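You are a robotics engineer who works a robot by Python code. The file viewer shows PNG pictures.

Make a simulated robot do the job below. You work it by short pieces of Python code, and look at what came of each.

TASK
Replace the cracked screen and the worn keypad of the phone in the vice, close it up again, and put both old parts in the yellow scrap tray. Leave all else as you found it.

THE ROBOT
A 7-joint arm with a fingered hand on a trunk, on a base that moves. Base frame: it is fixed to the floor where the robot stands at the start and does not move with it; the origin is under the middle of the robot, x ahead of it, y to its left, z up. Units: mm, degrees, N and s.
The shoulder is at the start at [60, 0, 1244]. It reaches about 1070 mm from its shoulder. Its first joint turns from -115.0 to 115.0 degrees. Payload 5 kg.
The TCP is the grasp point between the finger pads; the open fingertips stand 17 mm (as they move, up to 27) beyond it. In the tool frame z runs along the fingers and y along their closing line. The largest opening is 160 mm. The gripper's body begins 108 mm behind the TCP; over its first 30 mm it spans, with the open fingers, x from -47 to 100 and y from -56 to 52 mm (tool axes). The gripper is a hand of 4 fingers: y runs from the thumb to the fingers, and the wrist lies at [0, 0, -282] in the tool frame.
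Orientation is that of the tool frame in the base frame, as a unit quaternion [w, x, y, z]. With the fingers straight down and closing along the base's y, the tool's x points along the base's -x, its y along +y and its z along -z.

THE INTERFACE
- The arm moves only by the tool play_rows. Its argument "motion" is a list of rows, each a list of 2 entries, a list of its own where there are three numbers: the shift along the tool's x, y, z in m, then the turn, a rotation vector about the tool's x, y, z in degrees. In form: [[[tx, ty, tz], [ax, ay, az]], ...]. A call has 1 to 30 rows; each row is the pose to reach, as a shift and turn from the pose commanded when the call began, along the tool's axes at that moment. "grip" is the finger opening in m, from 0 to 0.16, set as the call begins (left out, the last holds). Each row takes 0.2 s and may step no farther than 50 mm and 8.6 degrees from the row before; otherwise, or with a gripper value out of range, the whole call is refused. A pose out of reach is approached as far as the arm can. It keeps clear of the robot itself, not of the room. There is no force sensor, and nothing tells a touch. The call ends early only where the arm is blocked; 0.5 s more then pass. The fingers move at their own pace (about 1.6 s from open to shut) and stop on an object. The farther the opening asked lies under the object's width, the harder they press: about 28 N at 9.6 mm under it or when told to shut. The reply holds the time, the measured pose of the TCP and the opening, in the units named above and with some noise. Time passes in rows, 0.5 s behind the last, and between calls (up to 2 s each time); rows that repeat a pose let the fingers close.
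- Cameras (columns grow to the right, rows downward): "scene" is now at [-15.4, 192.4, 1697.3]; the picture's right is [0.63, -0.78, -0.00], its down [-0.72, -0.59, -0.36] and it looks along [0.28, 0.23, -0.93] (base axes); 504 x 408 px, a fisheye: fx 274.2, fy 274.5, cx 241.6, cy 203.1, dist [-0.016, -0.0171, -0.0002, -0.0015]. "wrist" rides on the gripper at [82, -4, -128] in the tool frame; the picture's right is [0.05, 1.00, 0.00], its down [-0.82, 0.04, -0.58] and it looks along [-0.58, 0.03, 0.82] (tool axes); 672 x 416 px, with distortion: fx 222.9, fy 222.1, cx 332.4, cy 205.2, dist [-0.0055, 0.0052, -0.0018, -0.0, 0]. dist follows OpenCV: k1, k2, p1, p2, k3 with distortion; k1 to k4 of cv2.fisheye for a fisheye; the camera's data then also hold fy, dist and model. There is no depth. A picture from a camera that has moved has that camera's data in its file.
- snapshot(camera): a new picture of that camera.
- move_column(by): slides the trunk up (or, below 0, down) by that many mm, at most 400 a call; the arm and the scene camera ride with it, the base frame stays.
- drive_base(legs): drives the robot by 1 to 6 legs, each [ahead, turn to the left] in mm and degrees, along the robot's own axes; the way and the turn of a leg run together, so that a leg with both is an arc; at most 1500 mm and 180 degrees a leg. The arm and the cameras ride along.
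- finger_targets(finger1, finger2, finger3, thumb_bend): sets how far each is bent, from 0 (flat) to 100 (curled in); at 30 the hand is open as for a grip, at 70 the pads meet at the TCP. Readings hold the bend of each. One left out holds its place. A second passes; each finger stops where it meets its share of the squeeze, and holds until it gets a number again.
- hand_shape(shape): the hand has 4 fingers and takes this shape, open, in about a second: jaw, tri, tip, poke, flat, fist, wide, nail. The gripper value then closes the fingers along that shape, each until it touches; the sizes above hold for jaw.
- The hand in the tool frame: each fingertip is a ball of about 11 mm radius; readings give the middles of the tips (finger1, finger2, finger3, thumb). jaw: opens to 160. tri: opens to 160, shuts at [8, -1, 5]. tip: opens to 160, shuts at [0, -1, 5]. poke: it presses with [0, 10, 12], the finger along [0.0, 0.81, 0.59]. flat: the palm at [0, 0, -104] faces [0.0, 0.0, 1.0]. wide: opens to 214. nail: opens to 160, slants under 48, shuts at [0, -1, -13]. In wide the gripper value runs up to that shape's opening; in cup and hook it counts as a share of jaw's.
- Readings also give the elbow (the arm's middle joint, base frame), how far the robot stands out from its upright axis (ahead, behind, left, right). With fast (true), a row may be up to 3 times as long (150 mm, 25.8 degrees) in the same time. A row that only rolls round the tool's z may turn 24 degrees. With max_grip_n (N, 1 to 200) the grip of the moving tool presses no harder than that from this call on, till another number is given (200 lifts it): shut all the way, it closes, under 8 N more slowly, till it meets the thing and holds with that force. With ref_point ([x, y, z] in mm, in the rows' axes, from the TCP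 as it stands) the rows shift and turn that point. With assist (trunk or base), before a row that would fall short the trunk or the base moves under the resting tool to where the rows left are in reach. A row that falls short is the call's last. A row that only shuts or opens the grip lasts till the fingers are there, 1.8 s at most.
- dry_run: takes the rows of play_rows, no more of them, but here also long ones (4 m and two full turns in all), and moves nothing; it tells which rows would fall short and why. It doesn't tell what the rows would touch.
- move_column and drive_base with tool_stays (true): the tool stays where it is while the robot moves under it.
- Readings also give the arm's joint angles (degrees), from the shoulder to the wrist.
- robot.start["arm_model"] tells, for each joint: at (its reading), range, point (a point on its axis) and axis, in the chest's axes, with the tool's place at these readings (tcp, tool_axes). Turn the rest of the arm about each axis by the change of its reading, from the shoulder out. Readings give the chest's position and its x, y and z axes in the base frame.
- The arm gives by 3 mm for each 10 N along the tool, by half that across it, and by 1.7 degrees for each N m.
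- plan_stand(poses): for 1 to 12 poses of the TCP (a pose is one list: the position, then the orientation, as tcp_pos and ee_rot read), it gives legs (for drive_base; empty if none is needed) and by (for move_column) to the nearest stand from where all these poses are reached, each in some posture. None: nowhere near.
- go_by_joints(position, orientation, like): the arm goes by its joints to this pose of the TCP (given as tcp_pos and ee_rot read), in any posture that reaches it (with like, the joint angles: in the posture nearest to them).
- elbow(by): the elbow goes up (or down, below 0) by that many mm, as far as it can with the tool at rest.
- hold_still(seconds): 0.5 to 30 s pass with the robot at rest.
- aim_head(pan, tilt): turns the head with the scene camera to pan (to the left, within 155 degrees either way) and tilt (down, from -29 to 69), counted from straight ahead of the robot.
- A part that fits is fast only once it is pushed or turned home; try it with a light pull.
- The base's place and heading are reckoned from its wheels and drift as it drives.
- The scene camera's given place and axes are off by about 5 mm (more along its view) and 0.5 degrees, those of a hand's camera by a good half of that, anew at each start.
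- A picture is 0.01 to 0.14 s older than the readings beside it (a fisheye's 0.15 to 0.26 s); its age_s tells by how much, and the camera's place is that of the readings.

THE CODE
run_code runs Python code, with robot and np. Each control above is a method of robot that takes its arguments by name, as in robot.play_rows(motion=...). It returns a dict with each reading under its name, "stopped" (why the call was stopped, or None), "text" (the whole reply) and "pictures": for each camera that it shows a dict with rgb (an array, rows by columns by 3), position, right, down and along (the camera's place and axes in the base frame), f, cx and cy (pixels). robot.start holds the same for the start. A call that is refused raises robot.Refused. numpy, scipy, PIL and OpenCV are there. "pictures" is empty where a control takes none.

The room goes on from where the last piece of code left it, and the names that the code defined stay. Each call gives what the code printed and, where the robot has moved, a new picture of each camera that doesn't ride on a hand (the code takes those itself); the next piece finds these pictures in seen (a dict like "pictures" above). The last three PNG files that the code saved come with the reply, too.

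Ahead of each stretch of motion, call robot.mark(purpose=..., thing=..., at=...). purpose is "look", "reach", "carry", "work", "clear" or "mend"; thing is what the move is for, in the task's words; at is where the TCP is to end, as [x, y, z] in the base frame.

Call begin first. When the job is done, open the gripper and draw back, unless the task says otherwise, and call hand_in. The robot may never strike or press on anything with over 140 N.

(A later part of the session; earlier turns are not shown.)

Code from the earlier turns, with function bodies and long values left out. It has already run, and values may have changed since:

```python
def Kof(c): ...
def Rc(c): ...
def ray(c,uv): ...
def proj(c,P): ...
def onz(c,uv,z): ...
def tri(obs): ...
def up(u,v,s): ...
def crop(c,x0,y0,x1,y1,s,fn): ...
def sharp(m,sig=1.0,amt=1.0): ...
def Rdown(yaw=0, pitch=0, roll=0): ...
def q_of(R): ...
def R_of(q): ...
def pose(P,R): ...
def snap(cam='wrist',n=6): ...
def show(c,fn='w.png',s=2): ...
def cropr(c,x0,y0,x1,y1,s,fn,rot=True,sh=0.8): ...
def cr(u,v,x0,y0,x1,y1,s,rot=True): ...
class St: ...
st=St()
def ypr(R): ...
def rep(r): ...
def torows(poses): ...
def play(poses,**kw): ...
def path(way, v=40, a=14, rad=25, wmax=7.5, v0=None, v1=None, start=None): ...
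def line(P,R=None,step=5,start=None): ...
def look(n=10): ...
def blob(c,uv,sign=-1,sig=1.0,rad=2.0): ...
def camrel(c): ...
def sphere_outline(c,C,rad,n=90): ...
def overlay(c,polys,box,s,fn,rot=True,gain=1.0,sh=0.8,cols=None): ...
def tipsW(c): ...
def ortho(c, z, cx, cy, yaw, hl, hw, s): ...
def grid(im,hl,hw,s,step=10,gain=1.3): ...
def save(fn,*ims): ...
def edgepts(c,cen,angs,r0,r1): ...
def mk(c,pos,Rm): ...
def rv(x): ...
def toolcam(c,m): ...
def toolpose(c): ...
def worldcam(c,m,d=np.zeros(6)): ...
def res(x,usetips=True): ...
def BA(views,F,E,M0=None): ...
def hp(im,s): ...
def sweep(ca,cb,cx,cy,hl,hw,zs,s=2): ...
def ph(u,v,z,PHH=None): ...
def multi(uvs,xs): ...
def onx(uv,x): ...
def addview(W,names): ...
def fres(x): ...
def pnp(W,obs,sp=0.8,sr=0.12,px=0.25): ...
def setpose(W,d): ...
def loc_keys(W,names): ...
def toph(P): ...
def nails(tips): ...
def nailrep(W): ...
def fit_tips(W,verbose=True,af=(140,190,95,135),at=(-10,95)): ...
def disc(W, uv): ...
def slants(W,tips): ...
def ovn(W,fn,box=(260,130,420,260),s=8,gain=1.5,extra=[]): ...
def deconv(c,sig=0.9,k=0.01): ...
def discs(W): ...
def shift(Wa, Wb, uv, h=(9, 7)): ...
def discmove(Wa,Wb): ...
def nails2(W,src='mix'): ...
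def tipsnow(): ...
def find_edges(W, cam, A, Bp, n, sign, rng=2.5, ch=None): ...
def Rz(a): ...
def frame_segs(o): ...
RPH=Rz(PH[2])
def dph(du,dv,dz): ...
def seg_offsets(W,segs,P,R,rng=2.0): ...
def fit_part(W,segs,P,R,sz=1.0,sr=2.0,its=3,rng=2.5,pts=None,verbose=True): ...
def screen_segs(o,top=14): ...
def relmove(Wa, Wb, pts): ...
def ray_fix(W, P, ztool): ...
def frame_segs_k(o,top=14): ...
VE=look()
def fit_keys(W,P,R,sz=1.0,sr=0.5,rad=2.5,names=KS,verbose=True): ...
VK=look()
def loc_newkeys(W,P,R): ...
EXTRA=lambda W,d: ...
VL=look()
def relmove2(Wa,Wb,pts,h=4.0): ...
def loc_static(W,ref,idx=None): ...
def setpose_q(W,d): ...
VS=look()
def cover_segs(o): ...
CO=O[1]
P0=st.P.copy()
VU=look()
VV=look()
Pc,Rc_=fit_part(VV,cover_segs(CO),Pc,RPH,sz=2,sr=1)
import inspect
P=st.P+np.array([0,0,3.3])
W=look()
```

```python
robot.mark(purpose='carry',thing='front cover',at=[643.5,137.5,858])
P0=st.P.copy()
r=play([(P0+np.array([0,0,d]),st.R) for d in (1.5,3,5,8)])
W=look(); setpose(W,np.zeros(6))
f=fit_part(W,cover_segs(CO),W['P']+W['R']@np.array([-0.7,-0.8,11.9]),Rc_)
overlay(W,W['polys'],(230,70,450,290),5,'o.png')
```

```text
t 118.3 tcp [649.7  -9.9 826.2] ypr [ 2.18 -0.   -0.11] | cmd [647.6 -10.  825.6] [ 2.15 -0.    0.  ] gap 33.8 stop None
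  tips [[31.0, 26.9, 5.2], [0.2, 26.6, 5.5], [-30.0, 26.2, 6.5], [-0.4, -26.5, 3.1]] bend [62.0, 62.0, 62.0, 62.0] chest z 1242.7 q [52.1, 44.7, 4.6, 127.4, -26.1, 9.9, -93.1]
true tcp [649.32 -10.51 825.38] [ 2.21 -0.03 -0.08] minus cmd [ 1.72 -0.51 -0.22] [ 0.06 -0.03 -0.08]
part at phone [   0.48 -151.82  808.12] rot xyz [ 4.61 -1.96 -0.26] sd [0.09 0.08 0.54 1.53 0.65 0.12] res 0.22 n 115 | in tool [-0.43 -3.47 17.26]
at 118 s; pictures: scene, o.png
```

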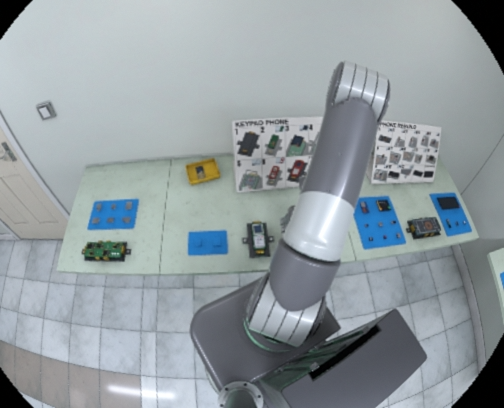

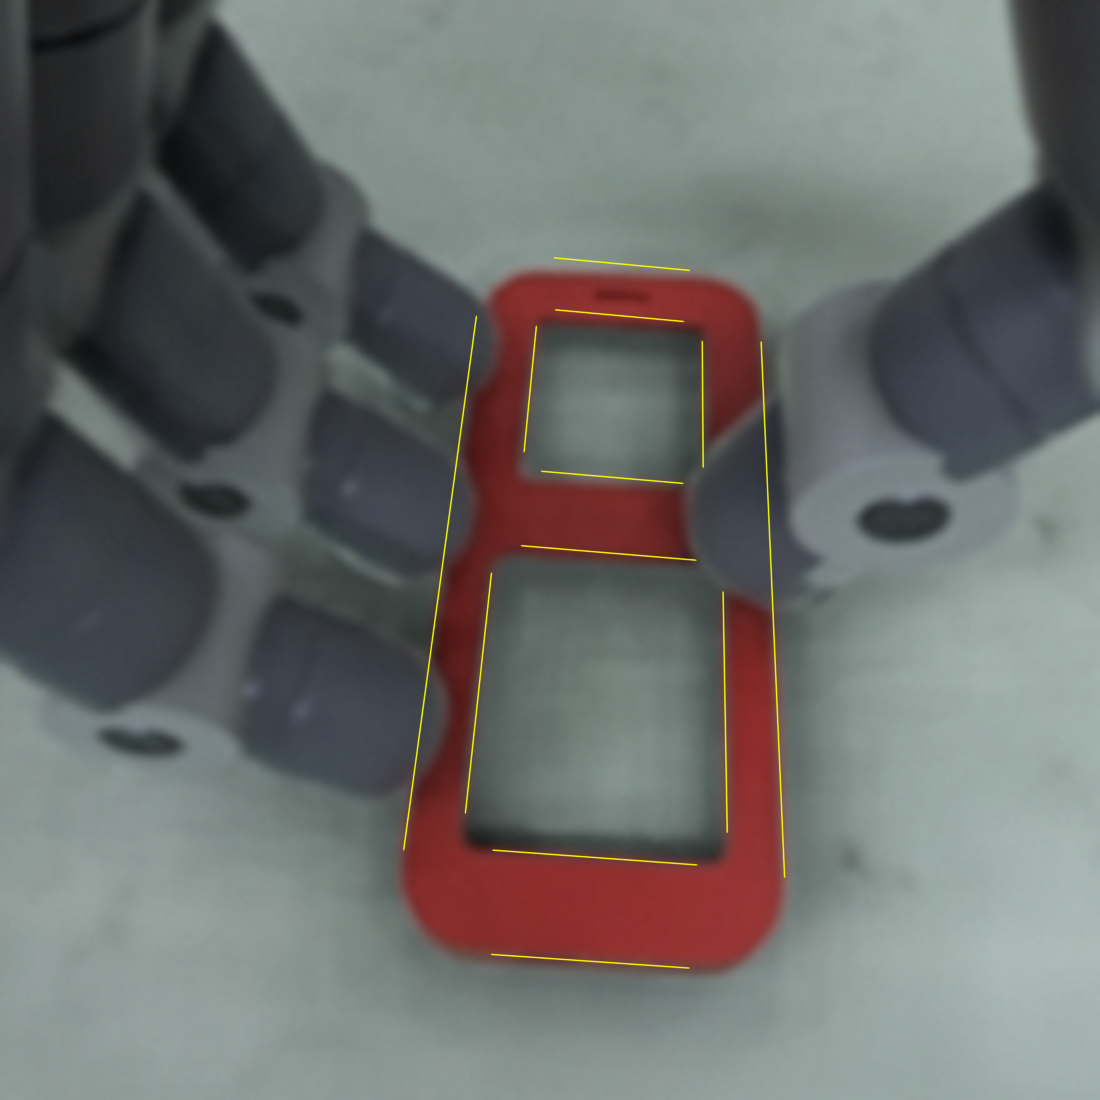

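```python
g=globals()
names=[k for k,v in g.items() if isinstance(v,dict) and ('rgb' in v or 'cam' in v or 'tcp_pos' in v)]
import dis
for k in names[:45]:
    v=g[k]
    t=v.get('tips')
    print(k, None if v.get('P') is None else np.round(v['P'],1), None if t is None else np.round(np.array(t)[[1,3]],1).tolist(), v.get('gap'))
print(VE.keys())
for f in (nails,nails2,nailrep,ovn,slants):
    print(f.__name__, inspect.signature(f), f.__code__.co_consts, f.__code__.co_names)
overlay(VS,[],(200,70,480,290),4,'a.png')
overlay(VK,[],(200,70,480,290),4,'b.png')
overlay(VL,[],(200,70,480,290),4,'c.png')
```

```text
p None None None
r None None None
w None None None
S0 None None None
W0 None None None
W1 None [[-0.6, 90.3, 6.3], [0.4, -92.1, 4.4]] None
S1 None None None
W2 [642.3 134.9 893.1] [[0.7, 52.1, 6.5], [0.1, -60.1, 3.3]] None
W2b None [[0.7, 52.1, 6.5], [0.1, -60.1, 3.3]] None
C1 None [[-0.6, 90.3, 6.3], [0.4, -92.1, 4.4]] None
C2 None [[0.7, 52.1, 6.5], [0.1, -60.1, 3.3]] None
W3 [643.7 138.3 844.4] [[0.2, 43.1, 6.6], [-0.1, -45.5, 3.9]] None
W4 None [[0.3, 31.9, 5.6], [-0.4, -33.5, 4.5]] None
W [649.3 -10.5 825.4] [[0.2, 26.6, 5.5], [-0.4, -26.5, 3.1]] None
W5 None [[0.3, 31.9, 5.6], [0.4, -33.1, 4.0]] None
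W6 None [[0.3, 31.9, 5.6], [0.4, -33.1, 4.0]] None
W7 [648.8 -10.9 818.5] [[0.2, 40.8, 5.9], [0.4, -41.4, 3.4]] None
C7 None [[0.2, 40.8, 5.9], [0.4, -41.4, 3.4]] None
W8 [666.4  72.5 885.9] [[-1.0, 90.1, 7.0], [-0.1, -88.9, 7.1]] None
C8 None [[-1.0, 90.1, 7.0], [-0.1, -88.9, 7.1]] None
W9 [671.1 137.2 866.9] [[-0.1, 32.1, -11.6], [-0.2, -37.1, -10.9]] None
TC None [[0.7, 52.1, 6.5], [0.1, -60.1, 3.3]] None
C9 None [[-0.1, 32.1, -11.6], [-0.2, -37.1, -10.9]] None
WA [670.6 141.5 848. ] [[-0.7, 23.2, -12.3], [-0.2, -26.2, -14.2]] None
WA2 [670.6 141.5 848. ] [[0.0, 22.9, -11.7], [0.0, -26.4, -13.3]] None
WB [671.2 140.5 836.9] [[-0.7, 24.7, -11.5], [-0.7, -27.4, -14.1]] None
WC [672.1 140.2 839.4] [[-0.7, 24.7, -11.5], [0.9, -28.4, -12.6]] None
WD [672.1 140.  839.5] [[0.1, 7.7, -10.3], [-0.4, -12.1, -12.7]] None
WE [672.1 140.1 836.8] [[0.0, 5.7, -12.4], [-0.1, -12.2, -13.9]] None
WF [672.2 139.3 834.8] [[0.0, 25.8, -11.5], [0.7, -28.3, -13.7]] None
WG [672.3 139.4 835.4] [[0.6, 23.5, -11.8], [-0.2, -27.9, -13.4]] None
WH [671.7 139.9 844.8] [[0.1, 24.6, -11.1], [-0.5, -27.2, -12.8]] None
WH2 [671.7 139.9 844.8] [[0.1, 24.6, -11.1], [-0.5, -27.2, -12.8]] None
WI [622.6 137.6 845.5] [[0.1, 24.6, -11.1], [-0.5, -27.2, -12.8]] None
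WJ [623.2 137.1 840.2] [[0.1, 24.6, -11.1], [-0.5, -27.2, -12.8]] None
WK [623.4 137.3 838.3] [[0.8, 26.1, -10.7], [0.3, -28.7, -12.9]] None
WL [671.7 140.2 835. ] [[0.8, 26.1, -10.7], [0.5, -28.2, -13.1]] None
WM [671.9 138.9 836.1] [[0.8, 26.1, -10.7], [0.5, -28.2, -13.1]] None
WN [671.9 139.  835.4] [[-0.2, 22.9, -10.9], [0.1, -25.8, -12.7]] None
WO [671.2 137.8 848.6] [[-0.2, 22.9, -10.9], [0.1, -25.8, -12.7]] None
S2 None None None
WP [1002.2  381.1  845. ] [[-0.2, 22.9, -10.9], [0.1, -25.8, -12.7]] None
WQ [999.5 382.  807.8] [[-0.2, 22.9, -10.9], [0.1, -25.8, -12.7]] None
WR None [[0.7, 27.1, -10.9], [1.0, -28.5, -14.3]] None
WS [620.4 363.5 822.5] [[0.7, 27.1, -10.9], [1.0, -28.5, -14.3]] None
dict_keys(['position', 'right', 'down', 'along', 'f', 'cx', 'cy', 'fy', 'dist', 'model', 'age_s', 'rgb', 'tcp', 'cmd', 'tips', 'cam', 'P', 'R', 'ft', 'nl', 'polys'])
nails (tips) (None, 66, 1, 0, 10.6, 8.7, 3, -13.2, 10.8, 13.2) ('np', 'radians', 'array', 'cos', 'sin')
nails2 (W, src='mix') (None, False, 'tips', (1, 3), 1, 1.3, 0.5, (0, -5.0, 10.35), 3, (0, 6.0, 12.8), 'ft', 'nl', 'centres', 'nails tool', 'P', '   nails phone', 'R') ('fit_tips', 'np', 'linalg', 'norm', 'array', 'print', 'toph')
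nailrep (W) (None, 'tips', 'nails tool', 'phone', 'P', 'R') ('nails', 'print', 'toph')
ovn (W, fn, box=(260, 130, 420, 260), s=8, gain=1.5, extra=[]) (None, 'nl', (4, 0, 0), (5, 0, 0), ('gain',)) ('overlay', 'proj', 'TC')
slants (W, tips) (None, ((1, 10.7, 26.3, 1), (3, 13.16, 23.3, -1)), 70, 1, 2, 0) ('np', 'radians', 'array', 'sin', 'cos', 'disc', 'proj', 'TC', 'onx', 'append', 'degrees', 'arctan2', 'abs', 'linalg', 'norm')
at 118 s; pictures: a.png, b.png, c.png
```

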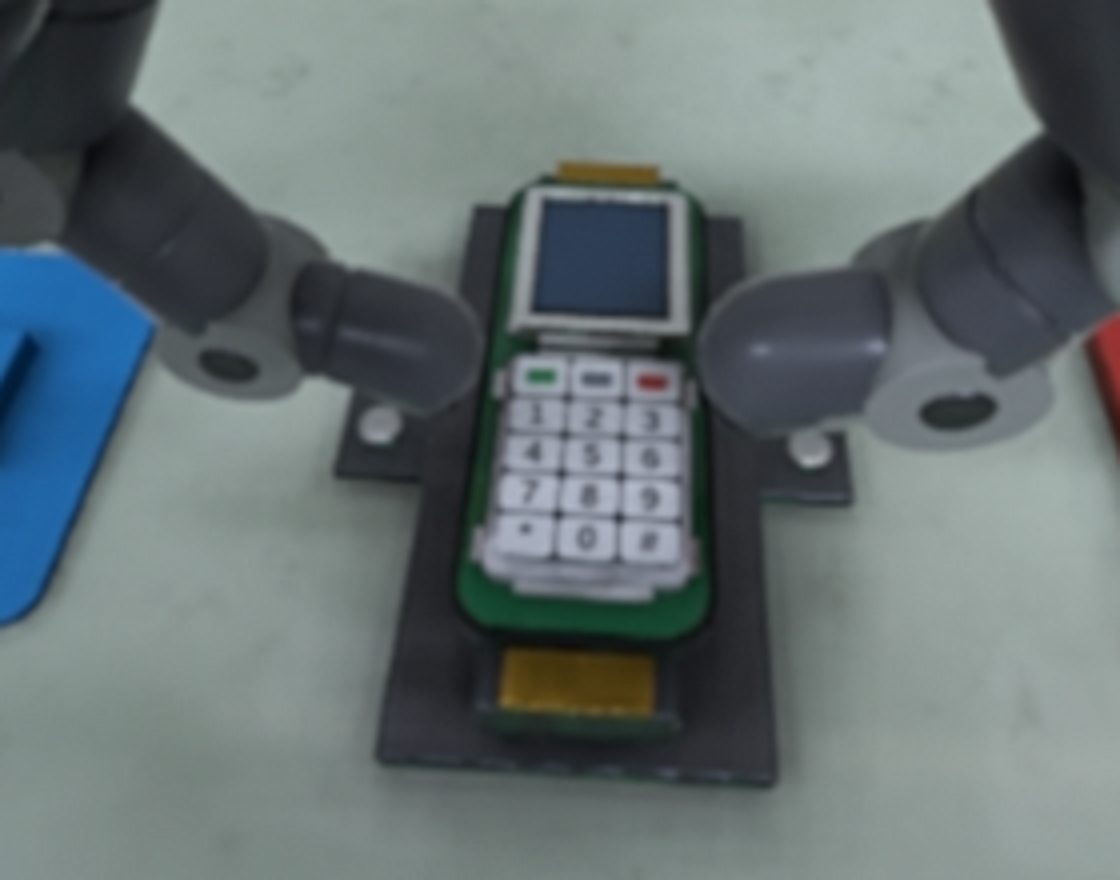

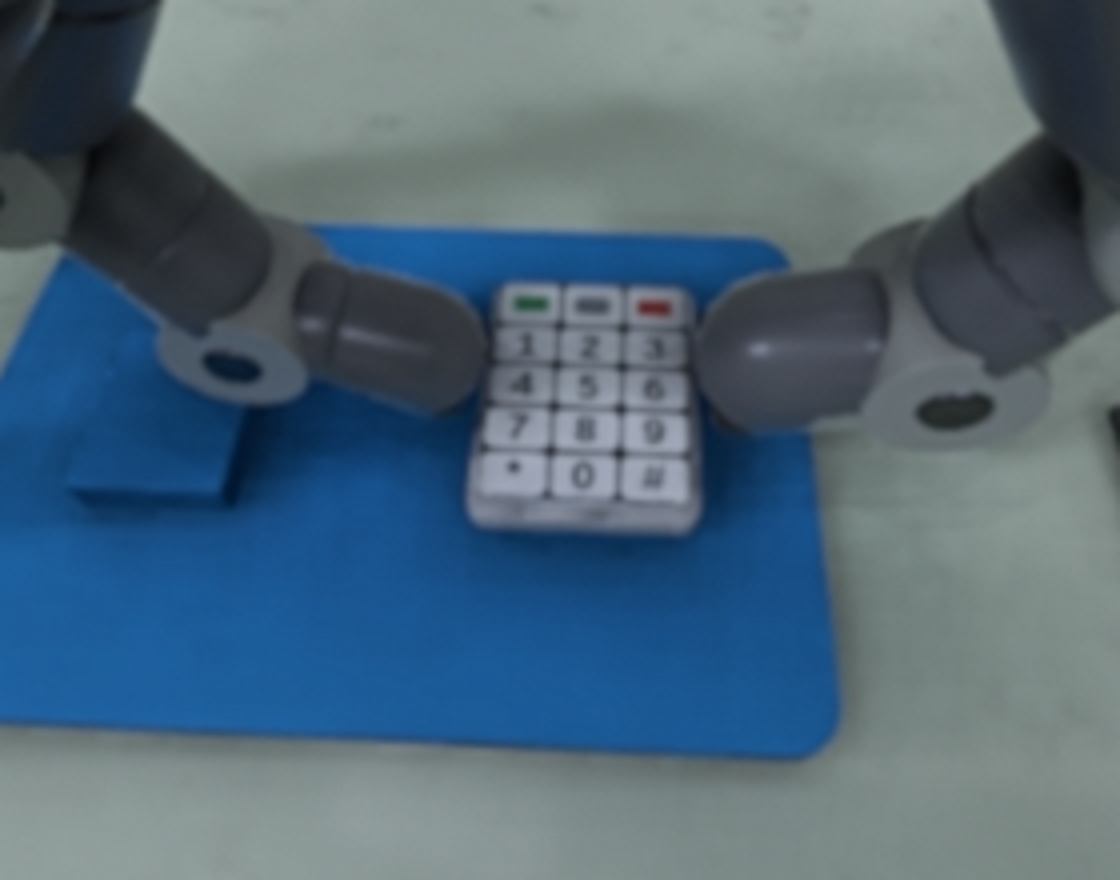

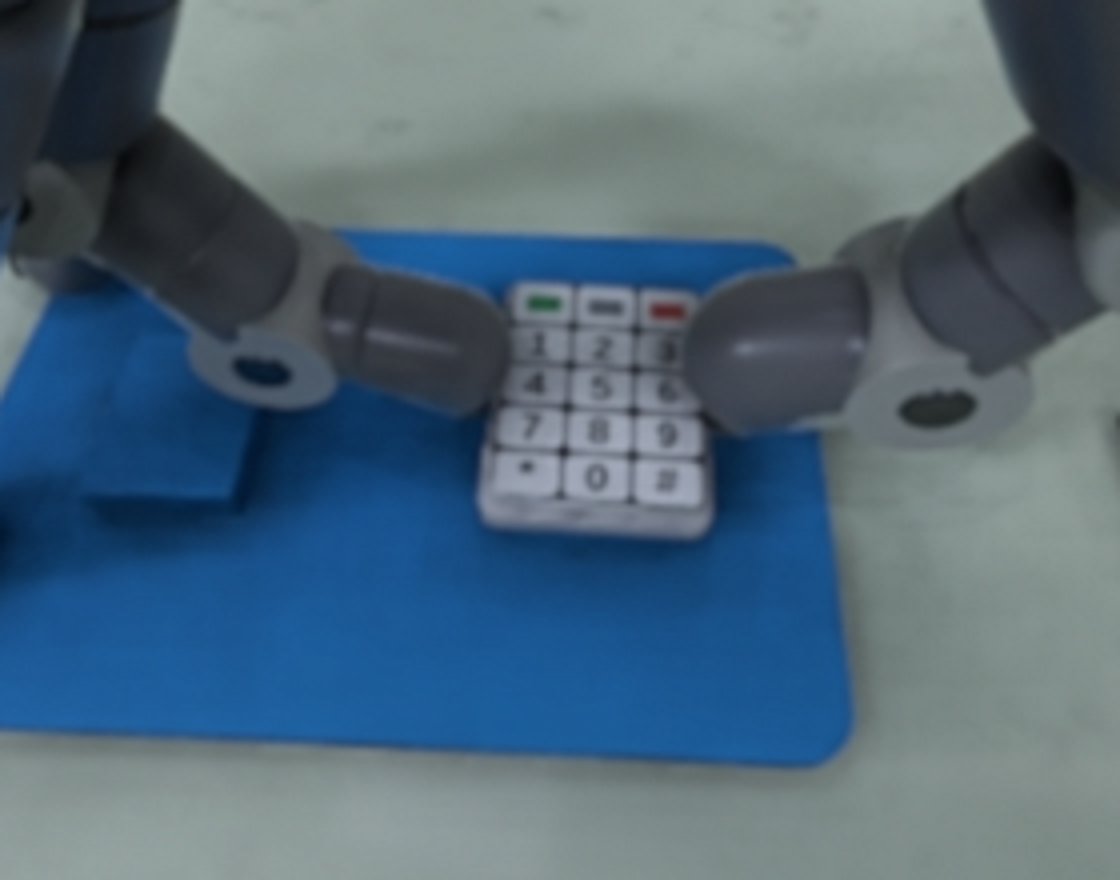

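```python
W=look(); setpose(W,np.zeros(6))
Pb=ph(0.4,-151.5,807.0)
f=fit_part(W,cover_segs(CO),Pb,Rc_)
print(type(f), f if not isinstance(f,dict) else f.keys())
overlay(W,W['polys'],(230,70,450,290),4,'o.png')
show(W,'w.png')
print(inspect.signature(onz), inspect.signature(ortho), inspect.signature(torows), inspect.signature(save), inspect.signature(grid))
for uv in [(92,300),(3,212),(3,300)]:
    print(uv, onz(W['cam'],uv,800.0) if True else None)
rows=[[[0,0,-0.02],[0,0,a]] for a in (20,45,90,135,180)]+[[[0,0,0.022],[0,0,180]]]
print(robot.dry_run(motion=rows)['text'])
```

```text
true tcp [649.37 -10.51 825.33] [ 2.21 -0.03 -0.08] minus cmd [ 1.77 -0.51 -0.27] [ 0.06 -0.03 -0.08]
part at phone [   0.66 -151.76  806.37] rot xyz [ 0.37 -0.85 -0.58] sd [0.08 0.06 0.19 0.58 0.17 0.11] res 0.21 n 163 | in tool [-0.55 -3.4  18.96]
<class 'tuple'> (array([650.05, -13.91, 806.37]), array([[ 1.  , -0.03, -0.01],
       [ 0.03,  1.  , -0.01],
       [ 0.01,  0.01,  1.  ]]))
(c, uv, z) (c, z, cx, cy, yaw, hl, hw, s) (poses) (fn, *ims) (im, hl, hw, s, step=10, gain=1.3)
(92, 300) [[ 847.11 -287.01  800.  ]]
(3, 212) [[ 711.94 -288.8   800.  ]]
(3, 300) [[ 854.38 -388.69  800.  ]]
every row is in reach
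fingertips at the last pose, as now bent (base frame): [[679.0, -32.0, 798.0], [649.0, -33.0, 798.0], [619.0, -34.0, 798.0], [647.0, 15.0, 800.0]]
at 119 s; pictures: scene, o.png, w.png
```

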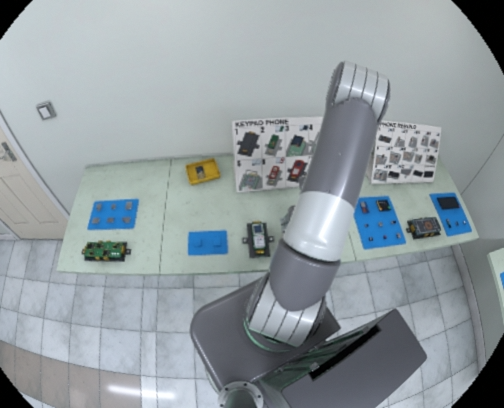

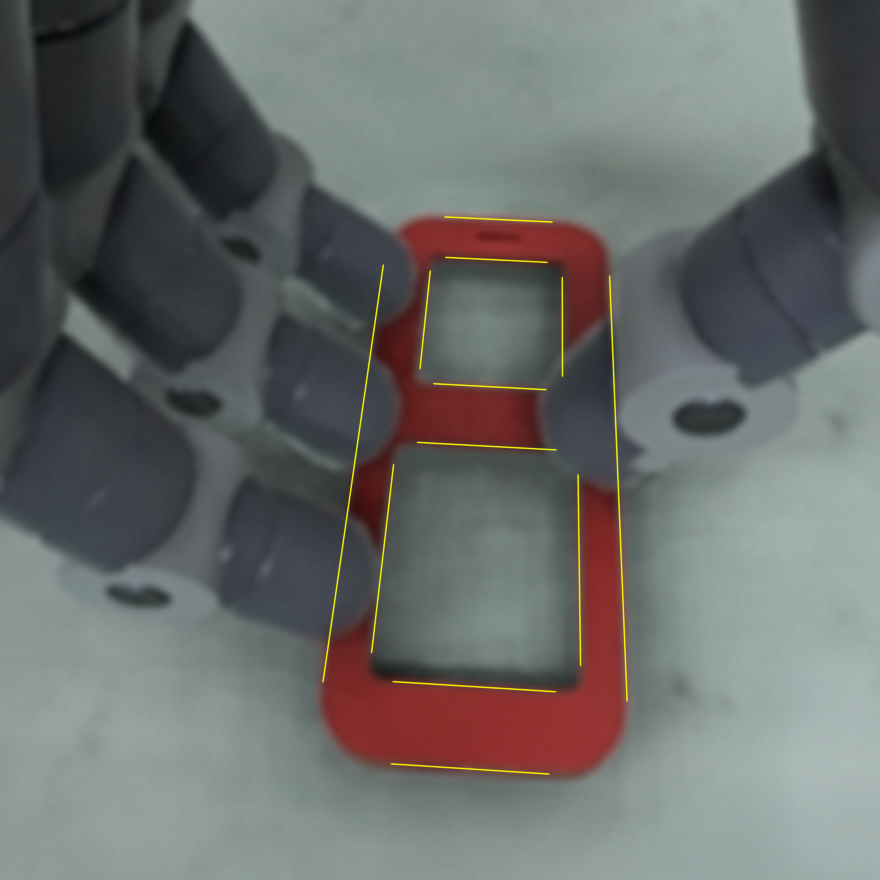

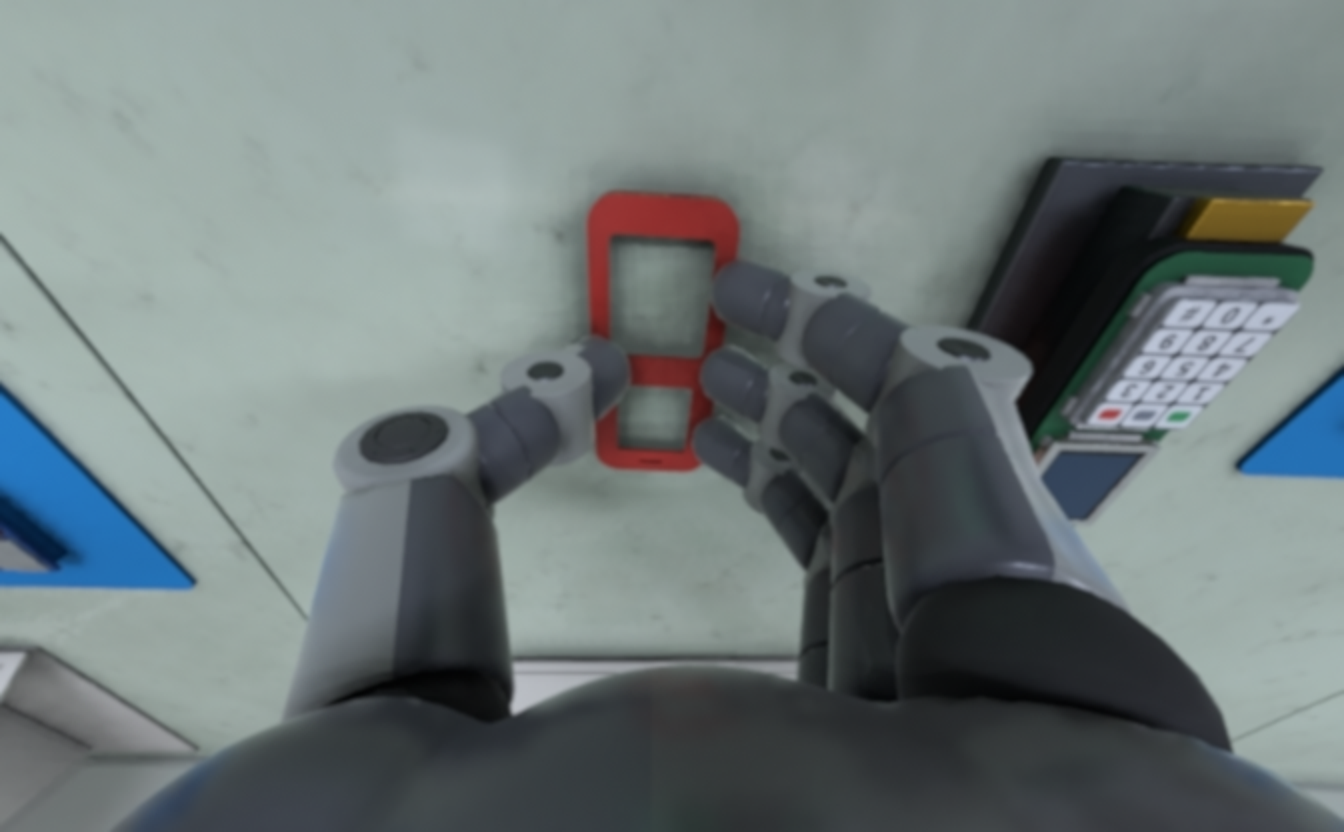

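```python
Pcov,Rcov=f
yawc=np.degrees(np.arctan2(Rcov[1,0],Rcov[0,0])); print(yawc)
yaw2=yawc-180
R2=Rdown(yaw2,0,0)
# TCP so that the nails' middle (tool y -1.3) is over the cover's middle, u=+1.5
Pg=Pcov+Rcov@np.array([1.5,0,0])-R2@np.array([0,-1.3,0]); Pg[2]=803.0
print(Pg)
robot.mark(purpose='mend',thing='front cover',at=[float(Pg[0]),float(Pg[1]),845.0])
P0=st.P.copy(); y0=2.15
Pt=np.array([Pg[0],Pg[1],845.0])
poses=[(P0+np.array([0,0,8]),st.R)]
fr=np.cumsum([0.6,1,1,1,1,1,1,1,0.6]); fr/=fr[-1]
for k in fr:
    p=P0+np.array([0,0,8]); p=p+(Pt-p)*min(1,k*2.5)
    poses.append((p,Rdown(y0+(yaw2-y0)*k,0,0)))
try:
    r=play(poses,grip=0.12)
    r=robot.hand_shape(shape='nail'); print(r['fingertips'], r['finger_gap'])
except robot.Refused as e:
    print('refused',e)
```

```text
1.7171195848502379
[651.58 -15.16 803.  ]
refused row 2 steps farther than a row can; nothing moved
at 119 s; pictures: scene
```

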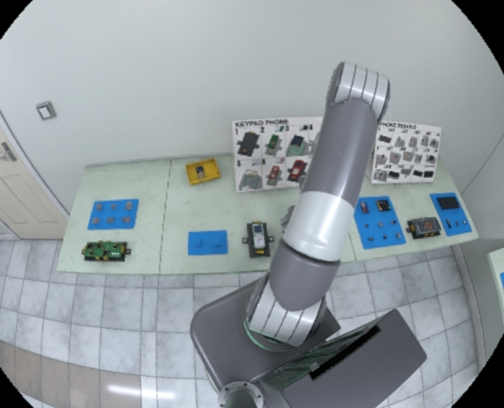

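```python
print(st.P, ypr(st.R))
assert np.allclose(st.P,P0)
poses=[(P0+np.array([0,0,6]),Rdown(y0,0,0)),(P0+(Pt-P0)*0.7,Rdown(y0-6,0,0)),(Pt,Rdown(y0-14.3,0,0))]
rem=yaw2-(y0-14.3)
fr=np.cumsum([0.8,1,1,1,1,1,1,0.6]); fr/=fr[-1]
print(np.diff(np.r_[0,fr])*rem)
for k in fr: poses.append((Pt.copy(),Rdown(y0-14.3+rem*k,0,0)))
try:
    r=play(poses,grip=0.12)
    r=robot.hand_shape(shape='nail'); print(r['fingertips'], r['finger_gap'])
except robot.Refused as e:
    print('refused',e)
```

```text
[647.6 -10.  825.6] [ 2.15 -0.    0.  ]
[-17.96 -22.45 -22.45 -22.45 -22.45 -22.45 -22.45 -13.47]
t 121.4 tcp [653.7 -15.8 843.9] ypr [-178.51   -0.     -0.11] | cmd [651.58 -15.16 845.  ] [-178.28   -0.      0.  ] gap 118.6 stop None
  tips [[30.2, 70.4, 5.5], [0.6, 69.5, 6.3], [-30.0, 69.8, 6.1], [-0.6, -72.8, 4.3]] bend [40.0, 40.0, 40.0, 41.0] chest z 1242.6 q [26.7, 45.0, -23.1, 127.4, 53.5, 22.0, 8.9]
[[29.2, 118.6, -10.1], [0.2, 90.0, 6.4], [-30.6, 121.0, -12.0], [0.0, -92.0, 4.9]] 159.1
at 122 s; pictures: scene
```

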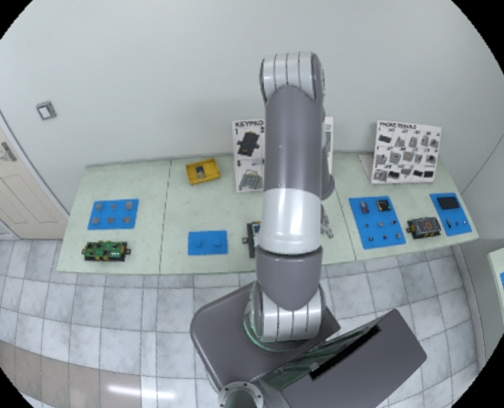

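```python
W=look(); setpose(W,np.zeros(6))
f=fit_part(W,cover_segs(CO),Pcov,Rcov,rng=5)
f=fit_part(W,cover_segs(CO),f[0],f[1])
overlay(W,W['polys'],(230,70,450,290),4,'o.png')
show(W,'w.png')
U0=W
```

```text
true tcp [652.18 -15.01 843.65] [-178.31   -0.     -0.04] minus cmd [ 0.59  0.15 -1.35] [-0.03 -0.   -0.04]
part at phone [  -0.29 -150.88  806.93] rot xyz [ 0.49  0.26 -0.79] sd [0.09 0.04 0.19 0.66 0.16 0.07] res 0.2 n 216 | in tool [-3.05 -2.01 36.71]
part at phone [  -0.28 -150.88  806.95] rot xyz [ 0.54  0.25 -0.79] sd [0.09 0.04 0.19 0.66 0.16 0.07] res 0.2 n 216 | in tool [-3.05 -2.01 36.7 ]
at 122 s; pictures: o.png, w.png
```

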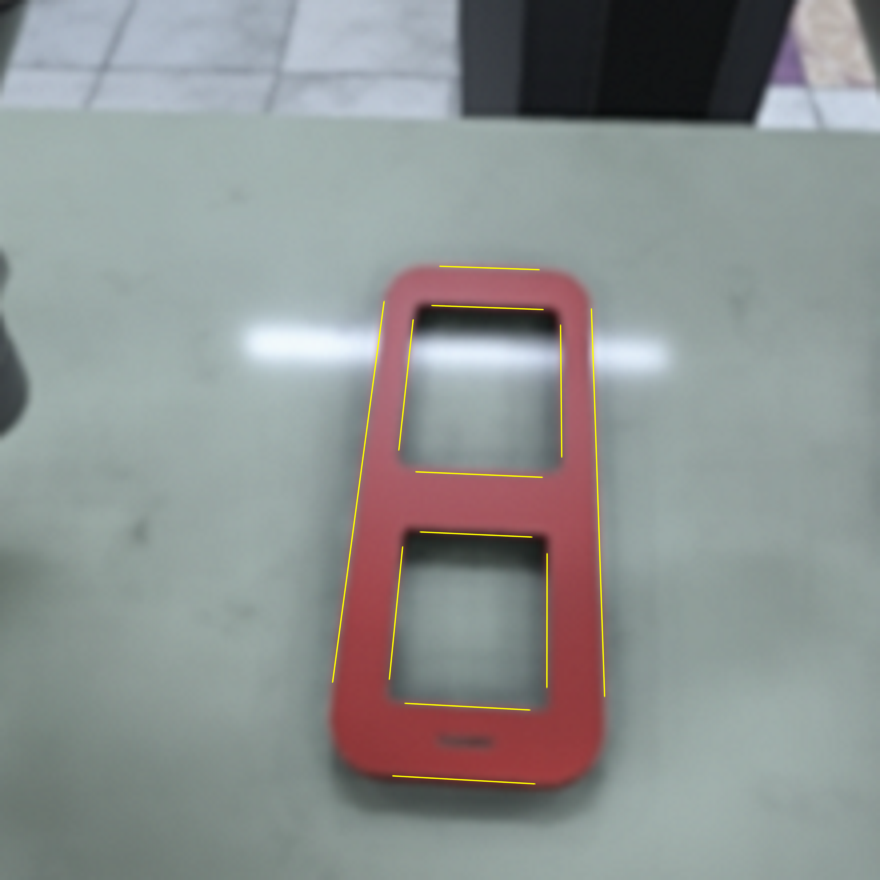

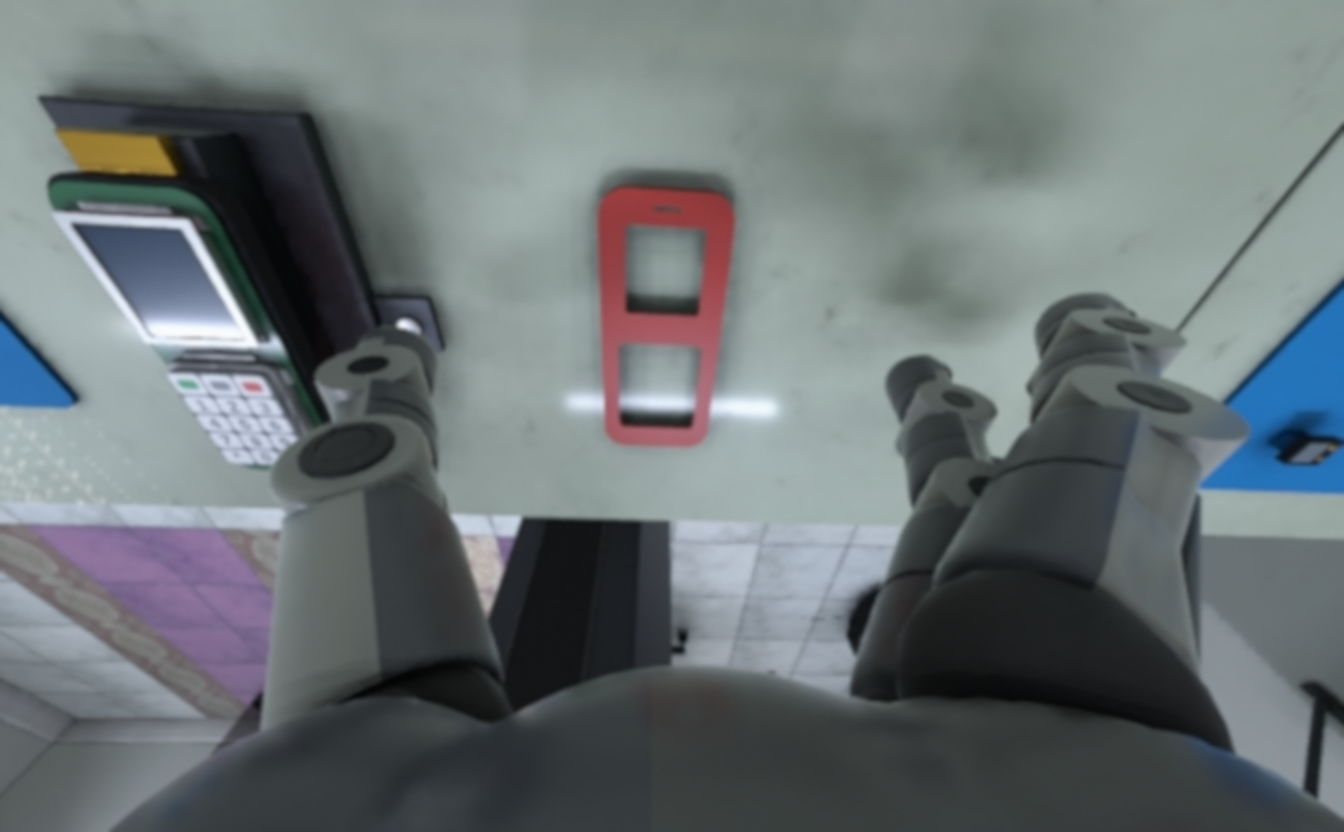

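```python
Pcov,Rcov=f
yawc=np.degrees(np.arctan2(Rcov[1,0],Rcov[0,0])); print(yawc)
yaw2=-178.35
R2=Rdown(yaw2,0,0)
Pg=Pcov+Rcov@np.array([1.6,0,0])-R2@np.array([0,-1.6,0]); Pg[2]=803.0
off=np.array([0.6,0.15,-0.8])
print(Pg)
robot.mark(purpose='reach',thing='front cover',at=[float(x) for x in Pg])
Pa=Pg-off; 
zs=[843,841,838.5,836,833,830,826,821,816,813,811.5]
P0=st.P.copy()
poses=[]
for i,z in enumerate(zs):
    k=min(1,(i+1)/5)
    p=P0+(Pa-P0)*k; p[2]=z
    poses.append((p,R2))
r=play(poses,grip=0.045,max_grip_n=8)
W=look(); setpose(W,np.zeros(6))
f=fit_part(W,cover_segs(CO),Pcov,Rcov)
nails2(W)
ovn(W,'o.png',box=(250,100,430,270),s=6,extra=W['polys'])
U1=W
```

```text
1.5088523408813215
[650.72 -14.63 803.  ]
t 125.0 tcp [650.4 -15.8 810.1] ypr [-178.17   -0.      0.  ] | cmd [650.12 -14.78 811.5 ] [-178.35   -0.      0.  ] gap 47.0 stop None
  tips [[29.6, 124.1, -14.9], [0.0, 31.7, -11.4], [-29.7, 125.0, -15.1], [-0.3, -37.1, -11.9]] bend [2.0, 64.0, 1.0, 46.0] chest z 1242.6 q [32.2, 48.8, -17.1, 126.0, 59.2, 16.7, 4.6]
true tcp [649.54 -15.72 810.59] [-178.18   -0.01   -0.03] minus cmd [-0.58 -0.95 -0.91] [ 0.17 -0.01 -0.03]
part at phone [   0.   -150.82  807.01] rot xyz [ 0.16  0.02 -0.69] sd [0.07 0.04 0.13 0.53 0.12 0.06] res 0.21 n 216 | in tool [-0.09 -2.73  3.59]
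centres [  0.    31.86 -11.84] [  0.   -37.09 -12.11] nails tool [ 0.   26.86 -1.49] [  0.   -31.09   0.69]
   nails phone [  -0.15 -180.41  812.07] [   0.33 -122.47  809.92]
at 125 s; pictures: scene, o.png
```

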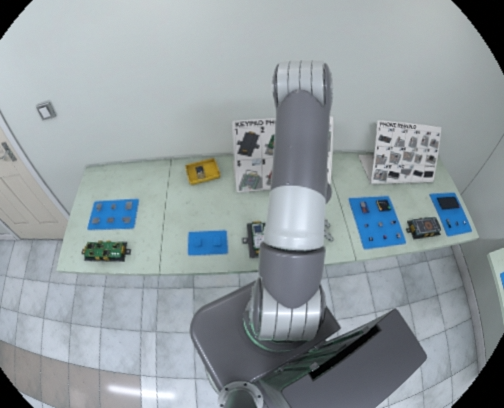

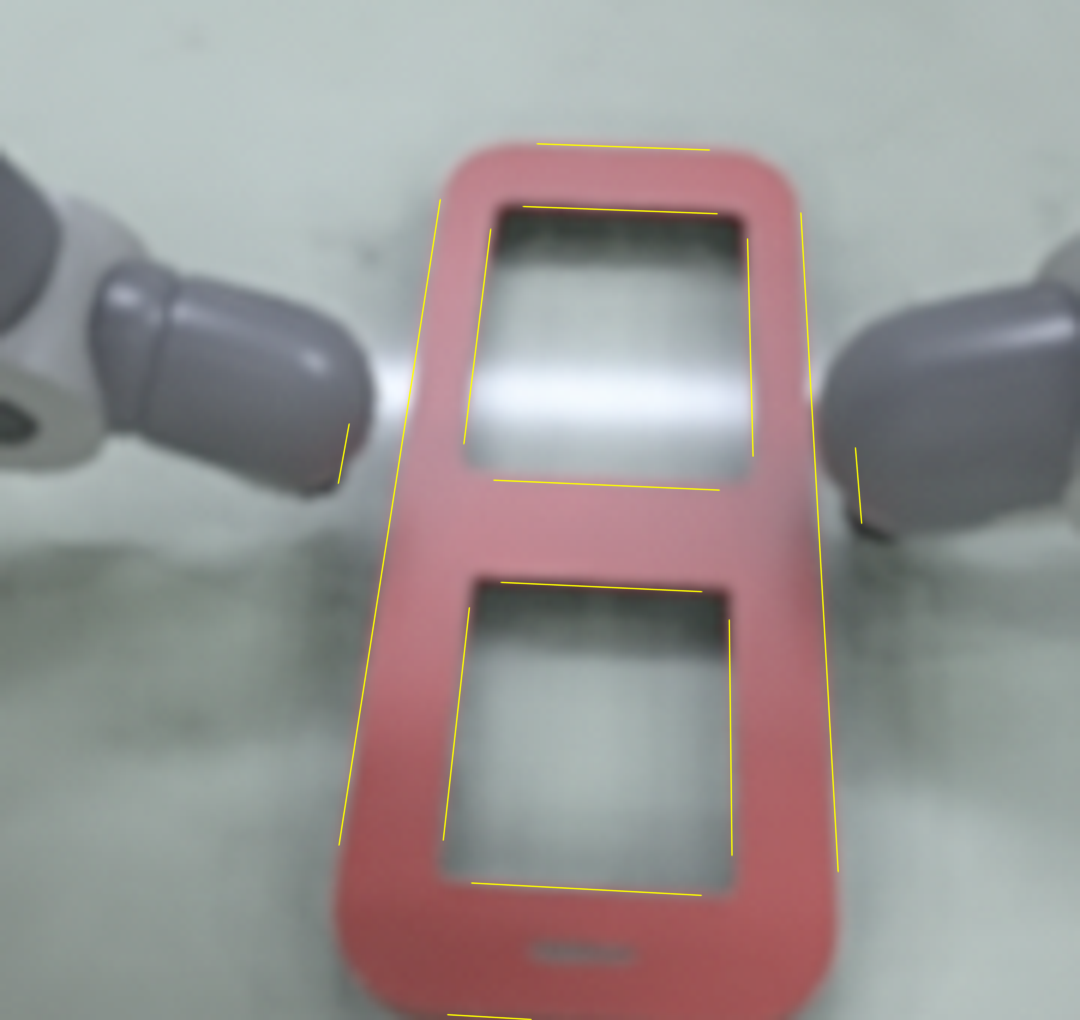

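```python
Pcov,Rcov=f
P1=st.P+np.array([1.2,0.8,-7.5])
R2=Rdown(-178.45,0,0)
P0=st.P.copy()
r=play([(P0+(P1-P0)*k,R2) for k in (0.45,0.85,1.0)])
W=look(); setpose(W,np.zeros(6))
f=fit_part(W,cover_segs(CO),Pcov,Rcov)
U2=W
zt=(W['R'].T@(f[0]-W['P']))[2]; print('cover top in tool z',zt)
if -4.8<zt<-3.0:
    r=play([(st.P,st.R)],grip=0.0,max_grip_n=8)
    W=look(); setpose(W,np.zeros(6))
    f=fit_part(W,cover_segs(CO),Pcov,Rcov)
    U3=W
nails2(W)
ovn(W,'o.png',box=(250,100,430,280),s=6,extra=W['polys'])
```

```text
t 126.0 tcp [651.1 -15.9 803.2] ypr [-178.17   -0.      0.  ] | cmd [651.32 -13.98 804.  ] [-178.45   -0.      0.  ] gap 46.5 stop None
  tips [[29.9, 123.8, -13.9], [-0.3, 33.1, -11.1], [-29.7, 125.0, -15.1], [0.2, -35.2, -12.9]] bend [1.0, 63.0, 2.0, 50.0] chest z 1242.6 q [32.9, 49.8, -16.1, 125.3, 60.2, 15.8, 4.2]
true tcp [650.31 -16.12 803.78] [-178.18   -0.03    0.01] minus cmd [-1.   -2.14 -0.22] [ 0.27 -0.03  0.01]
part at phone [  -0.95 -152.3   807.43] rot xyz [ 0.57 -0.02 -0.6 ] sd [0.08 0.04 0.15 0.49 0.13 0.06] res 0.28 n 216 | in tool [-1.8  -1.65 -3.66]
cover top in tool z -3.655433351651799
t 127.3 tcp [651.6 -16.4 805.7] ypr [-178.28   -0.23    0.23] | cmd [651.32 -13.98 804.  ] [-178.45   -0.      0.  ] gap 36.9 stop None
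  tips [[30.5, 110.1, -3.0], [0.7, 28.9, -11.2], [-30.0, 111.0, -4.4], [-0.3, -33.2, -13.0]] bend [13.0, 65.0, 14.0, 50.0] chest z 1242.6 q [32.8, 49.6, -16.1, 125.5, 60.5, 15.4, 4.3]
true tcp [650.99 -16.75 805.03] [-178.21   -0.18    0.29] minus cmd [-0.33 -2.78  1.03] [ 0.24 -0.18  0.29]
part at phone [   0.25 -150.56  810.05] rot xyz [-0.68 -1.22  0.46] sd [0.14 0.15 0.32 0.87 0.23 0.42] res 0.2 n 77 | in tool [-1.26 -4.05 -5.04]
centres [  0.    28.88 -11.21] [  0.   -33.27 -12.99] nails tool [ 0.   23.88 -0.86] [  0.   -27.27  -0.19]
   nails phone [   1.27 -178.51  806.01] [   1.73 -127.37  805.09]
at 127 s; pictures: scene, o.png
```

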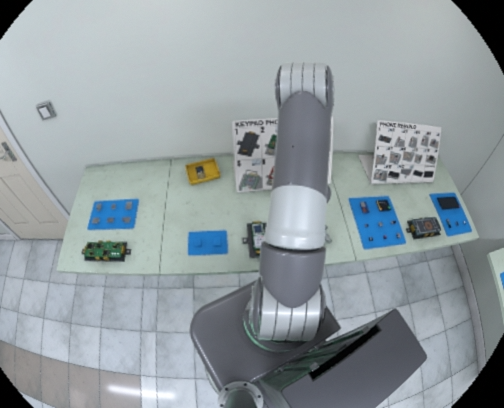

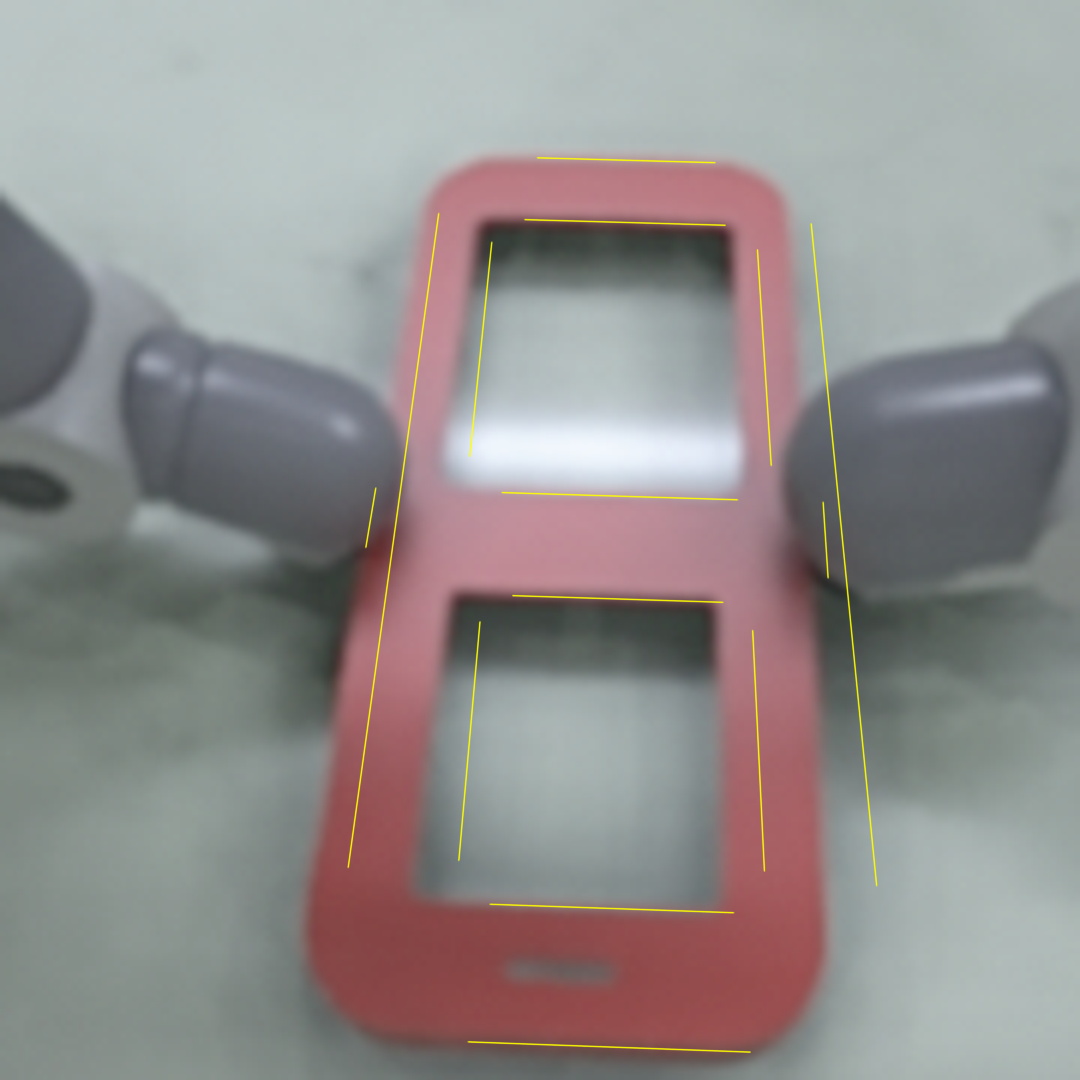

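```python
W=look(); setpose(W,np.zeros(6))
f=fit_part(W,cover_segs(CO),W['P']+W['R']@np.array([-1.6,-1.4,-2.7]),Rcov,rng=4)
f=fit_part(W,cover_segs(CO),f[0],f[1])
nails2(W)
ovn(W,'o.png',box=(250,100,430,280),s=6,extra=W['polys'])
U3=W
```

```text
true tcp [650.99 -16.75 805.03] [-178.21   -0.18    0.29] minus cmd [-0.33 -2.78  1.03] [ 0.24 -0.18  0.29]
part at phone [  -0.38 -153.94  808.57] rot xyz [ 1.28 -0.28 -0.68] sd [0.08 0.04 0.16 0.47 0.13 0.07] res 0.28 n 201 | in tool [-1.86 -0.66 -3.55]
part at phone [  -0.37 -153.95  808.6 ] rot xyz [ 1.38 -0.3  -0.69] sd [0.08 0.04 0.16 0.47 0.13 0.07] res 0.28 n 201 | in tool [-1.85 -0.65 -3.57]
centres [  0.    28.94 -11.24] [  0.   -33.25 -12.99] nails tool [ 0.   23.94 -0.89] [  0.   -27.25  -0.19]
   nails phone [   1.27 -178.57  806.04] [   1.73 -127.38  805.09]
at 127 s; pictures: o.png
```

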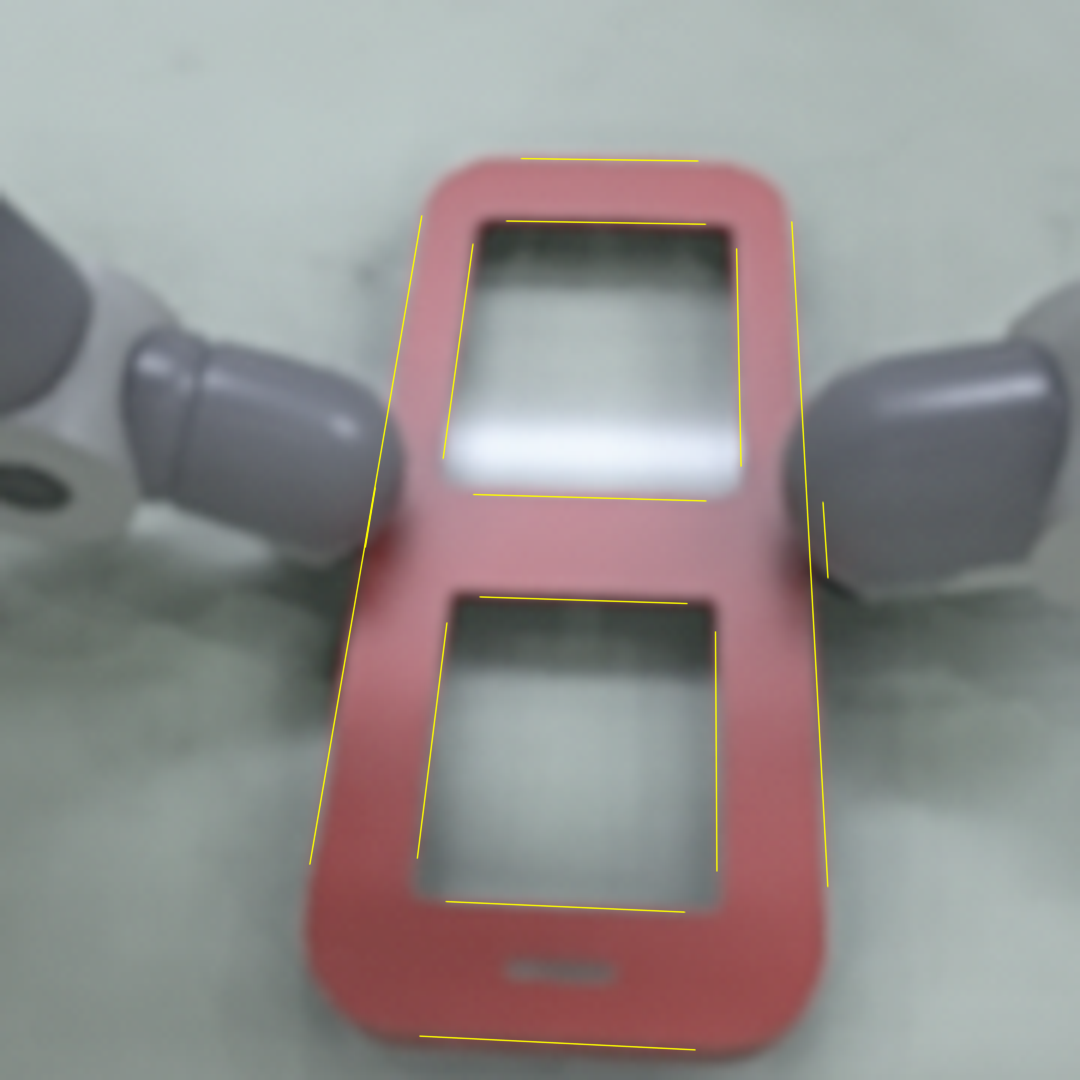

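```python
robot.mark(purpose='carry',thing='front cover',at=[645.0,136.5,846.0])
P0=st.P.copy()
r=play([(P0+np.array([0,0,d]),st.R) for d in (2.5,7,13)])
W=look(); setpose(W,np.zeros(6))
f=fit_part(W,cover_segs(CO),W['P']+W['R']@np.array([-1.85,-0.8,-3.5]),f[1],rng=4)
f=fit_part(W,cover_segs(CO),f[0],f[1])
nails2(W)
ovn(W,'o.png',box=(250,100,430,280),s=6,extra=W['polys'])
U4=W
```

```text
t 128.4 tcp [652.2 -12.8 816.7] ypr [-178.51    0.      0.23] | cmd [651.32 -13.98 817.  ] [-178.45   -0.      0.  ] gap 36.8 stop None
  tips [[29.6, 103.9, 0.7], [0.7, 28.9, -11.2], [-30.1, 94.9, 4.1], [-0.3, -33.2, -13.0]] bend [20.0, 65.0, 27.0, 50.0] chest z 1242.5 q [30.4, 48.1, -18.4, 126.3, 58.6, 17.2, 6.2]
true tcp [651.25 -13.08 816.04] [-178.56   -0.03    0.27] minus cmd [-0.07  0.9  -0.96] [-0.11 -0.03  0.27]
part at phone [  -0.83 -150.27  818.77] rot xyz [ 0.69 -0.03 -1.  ] sd [0.11 0.04 0.14 0.42 0.11 0.05] res 0.18 n 191 | in tool [-2.73 -0.66 -2.73]
part at phone [  -0.83 -150.26  818.76] rot xyz [ 0.62 -0.02 -1.  ] sd [0.11 0.04 0.14 0.42 0.11 0.05] res 0.2 n 191 | in tool [-2.73 -0.66 -2.72]
centres [  0.    28.96 -11.26] [  0.   -33.23 -13.  ] nails tool [ 0.   23.96 -0.91] [  0.   -27.23  -0.2 ]
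   nails phone [   1.53 -174.93  817.06] [   2.3  -123.75  816.11]
at 128 s; pictures: scene, o.png
```

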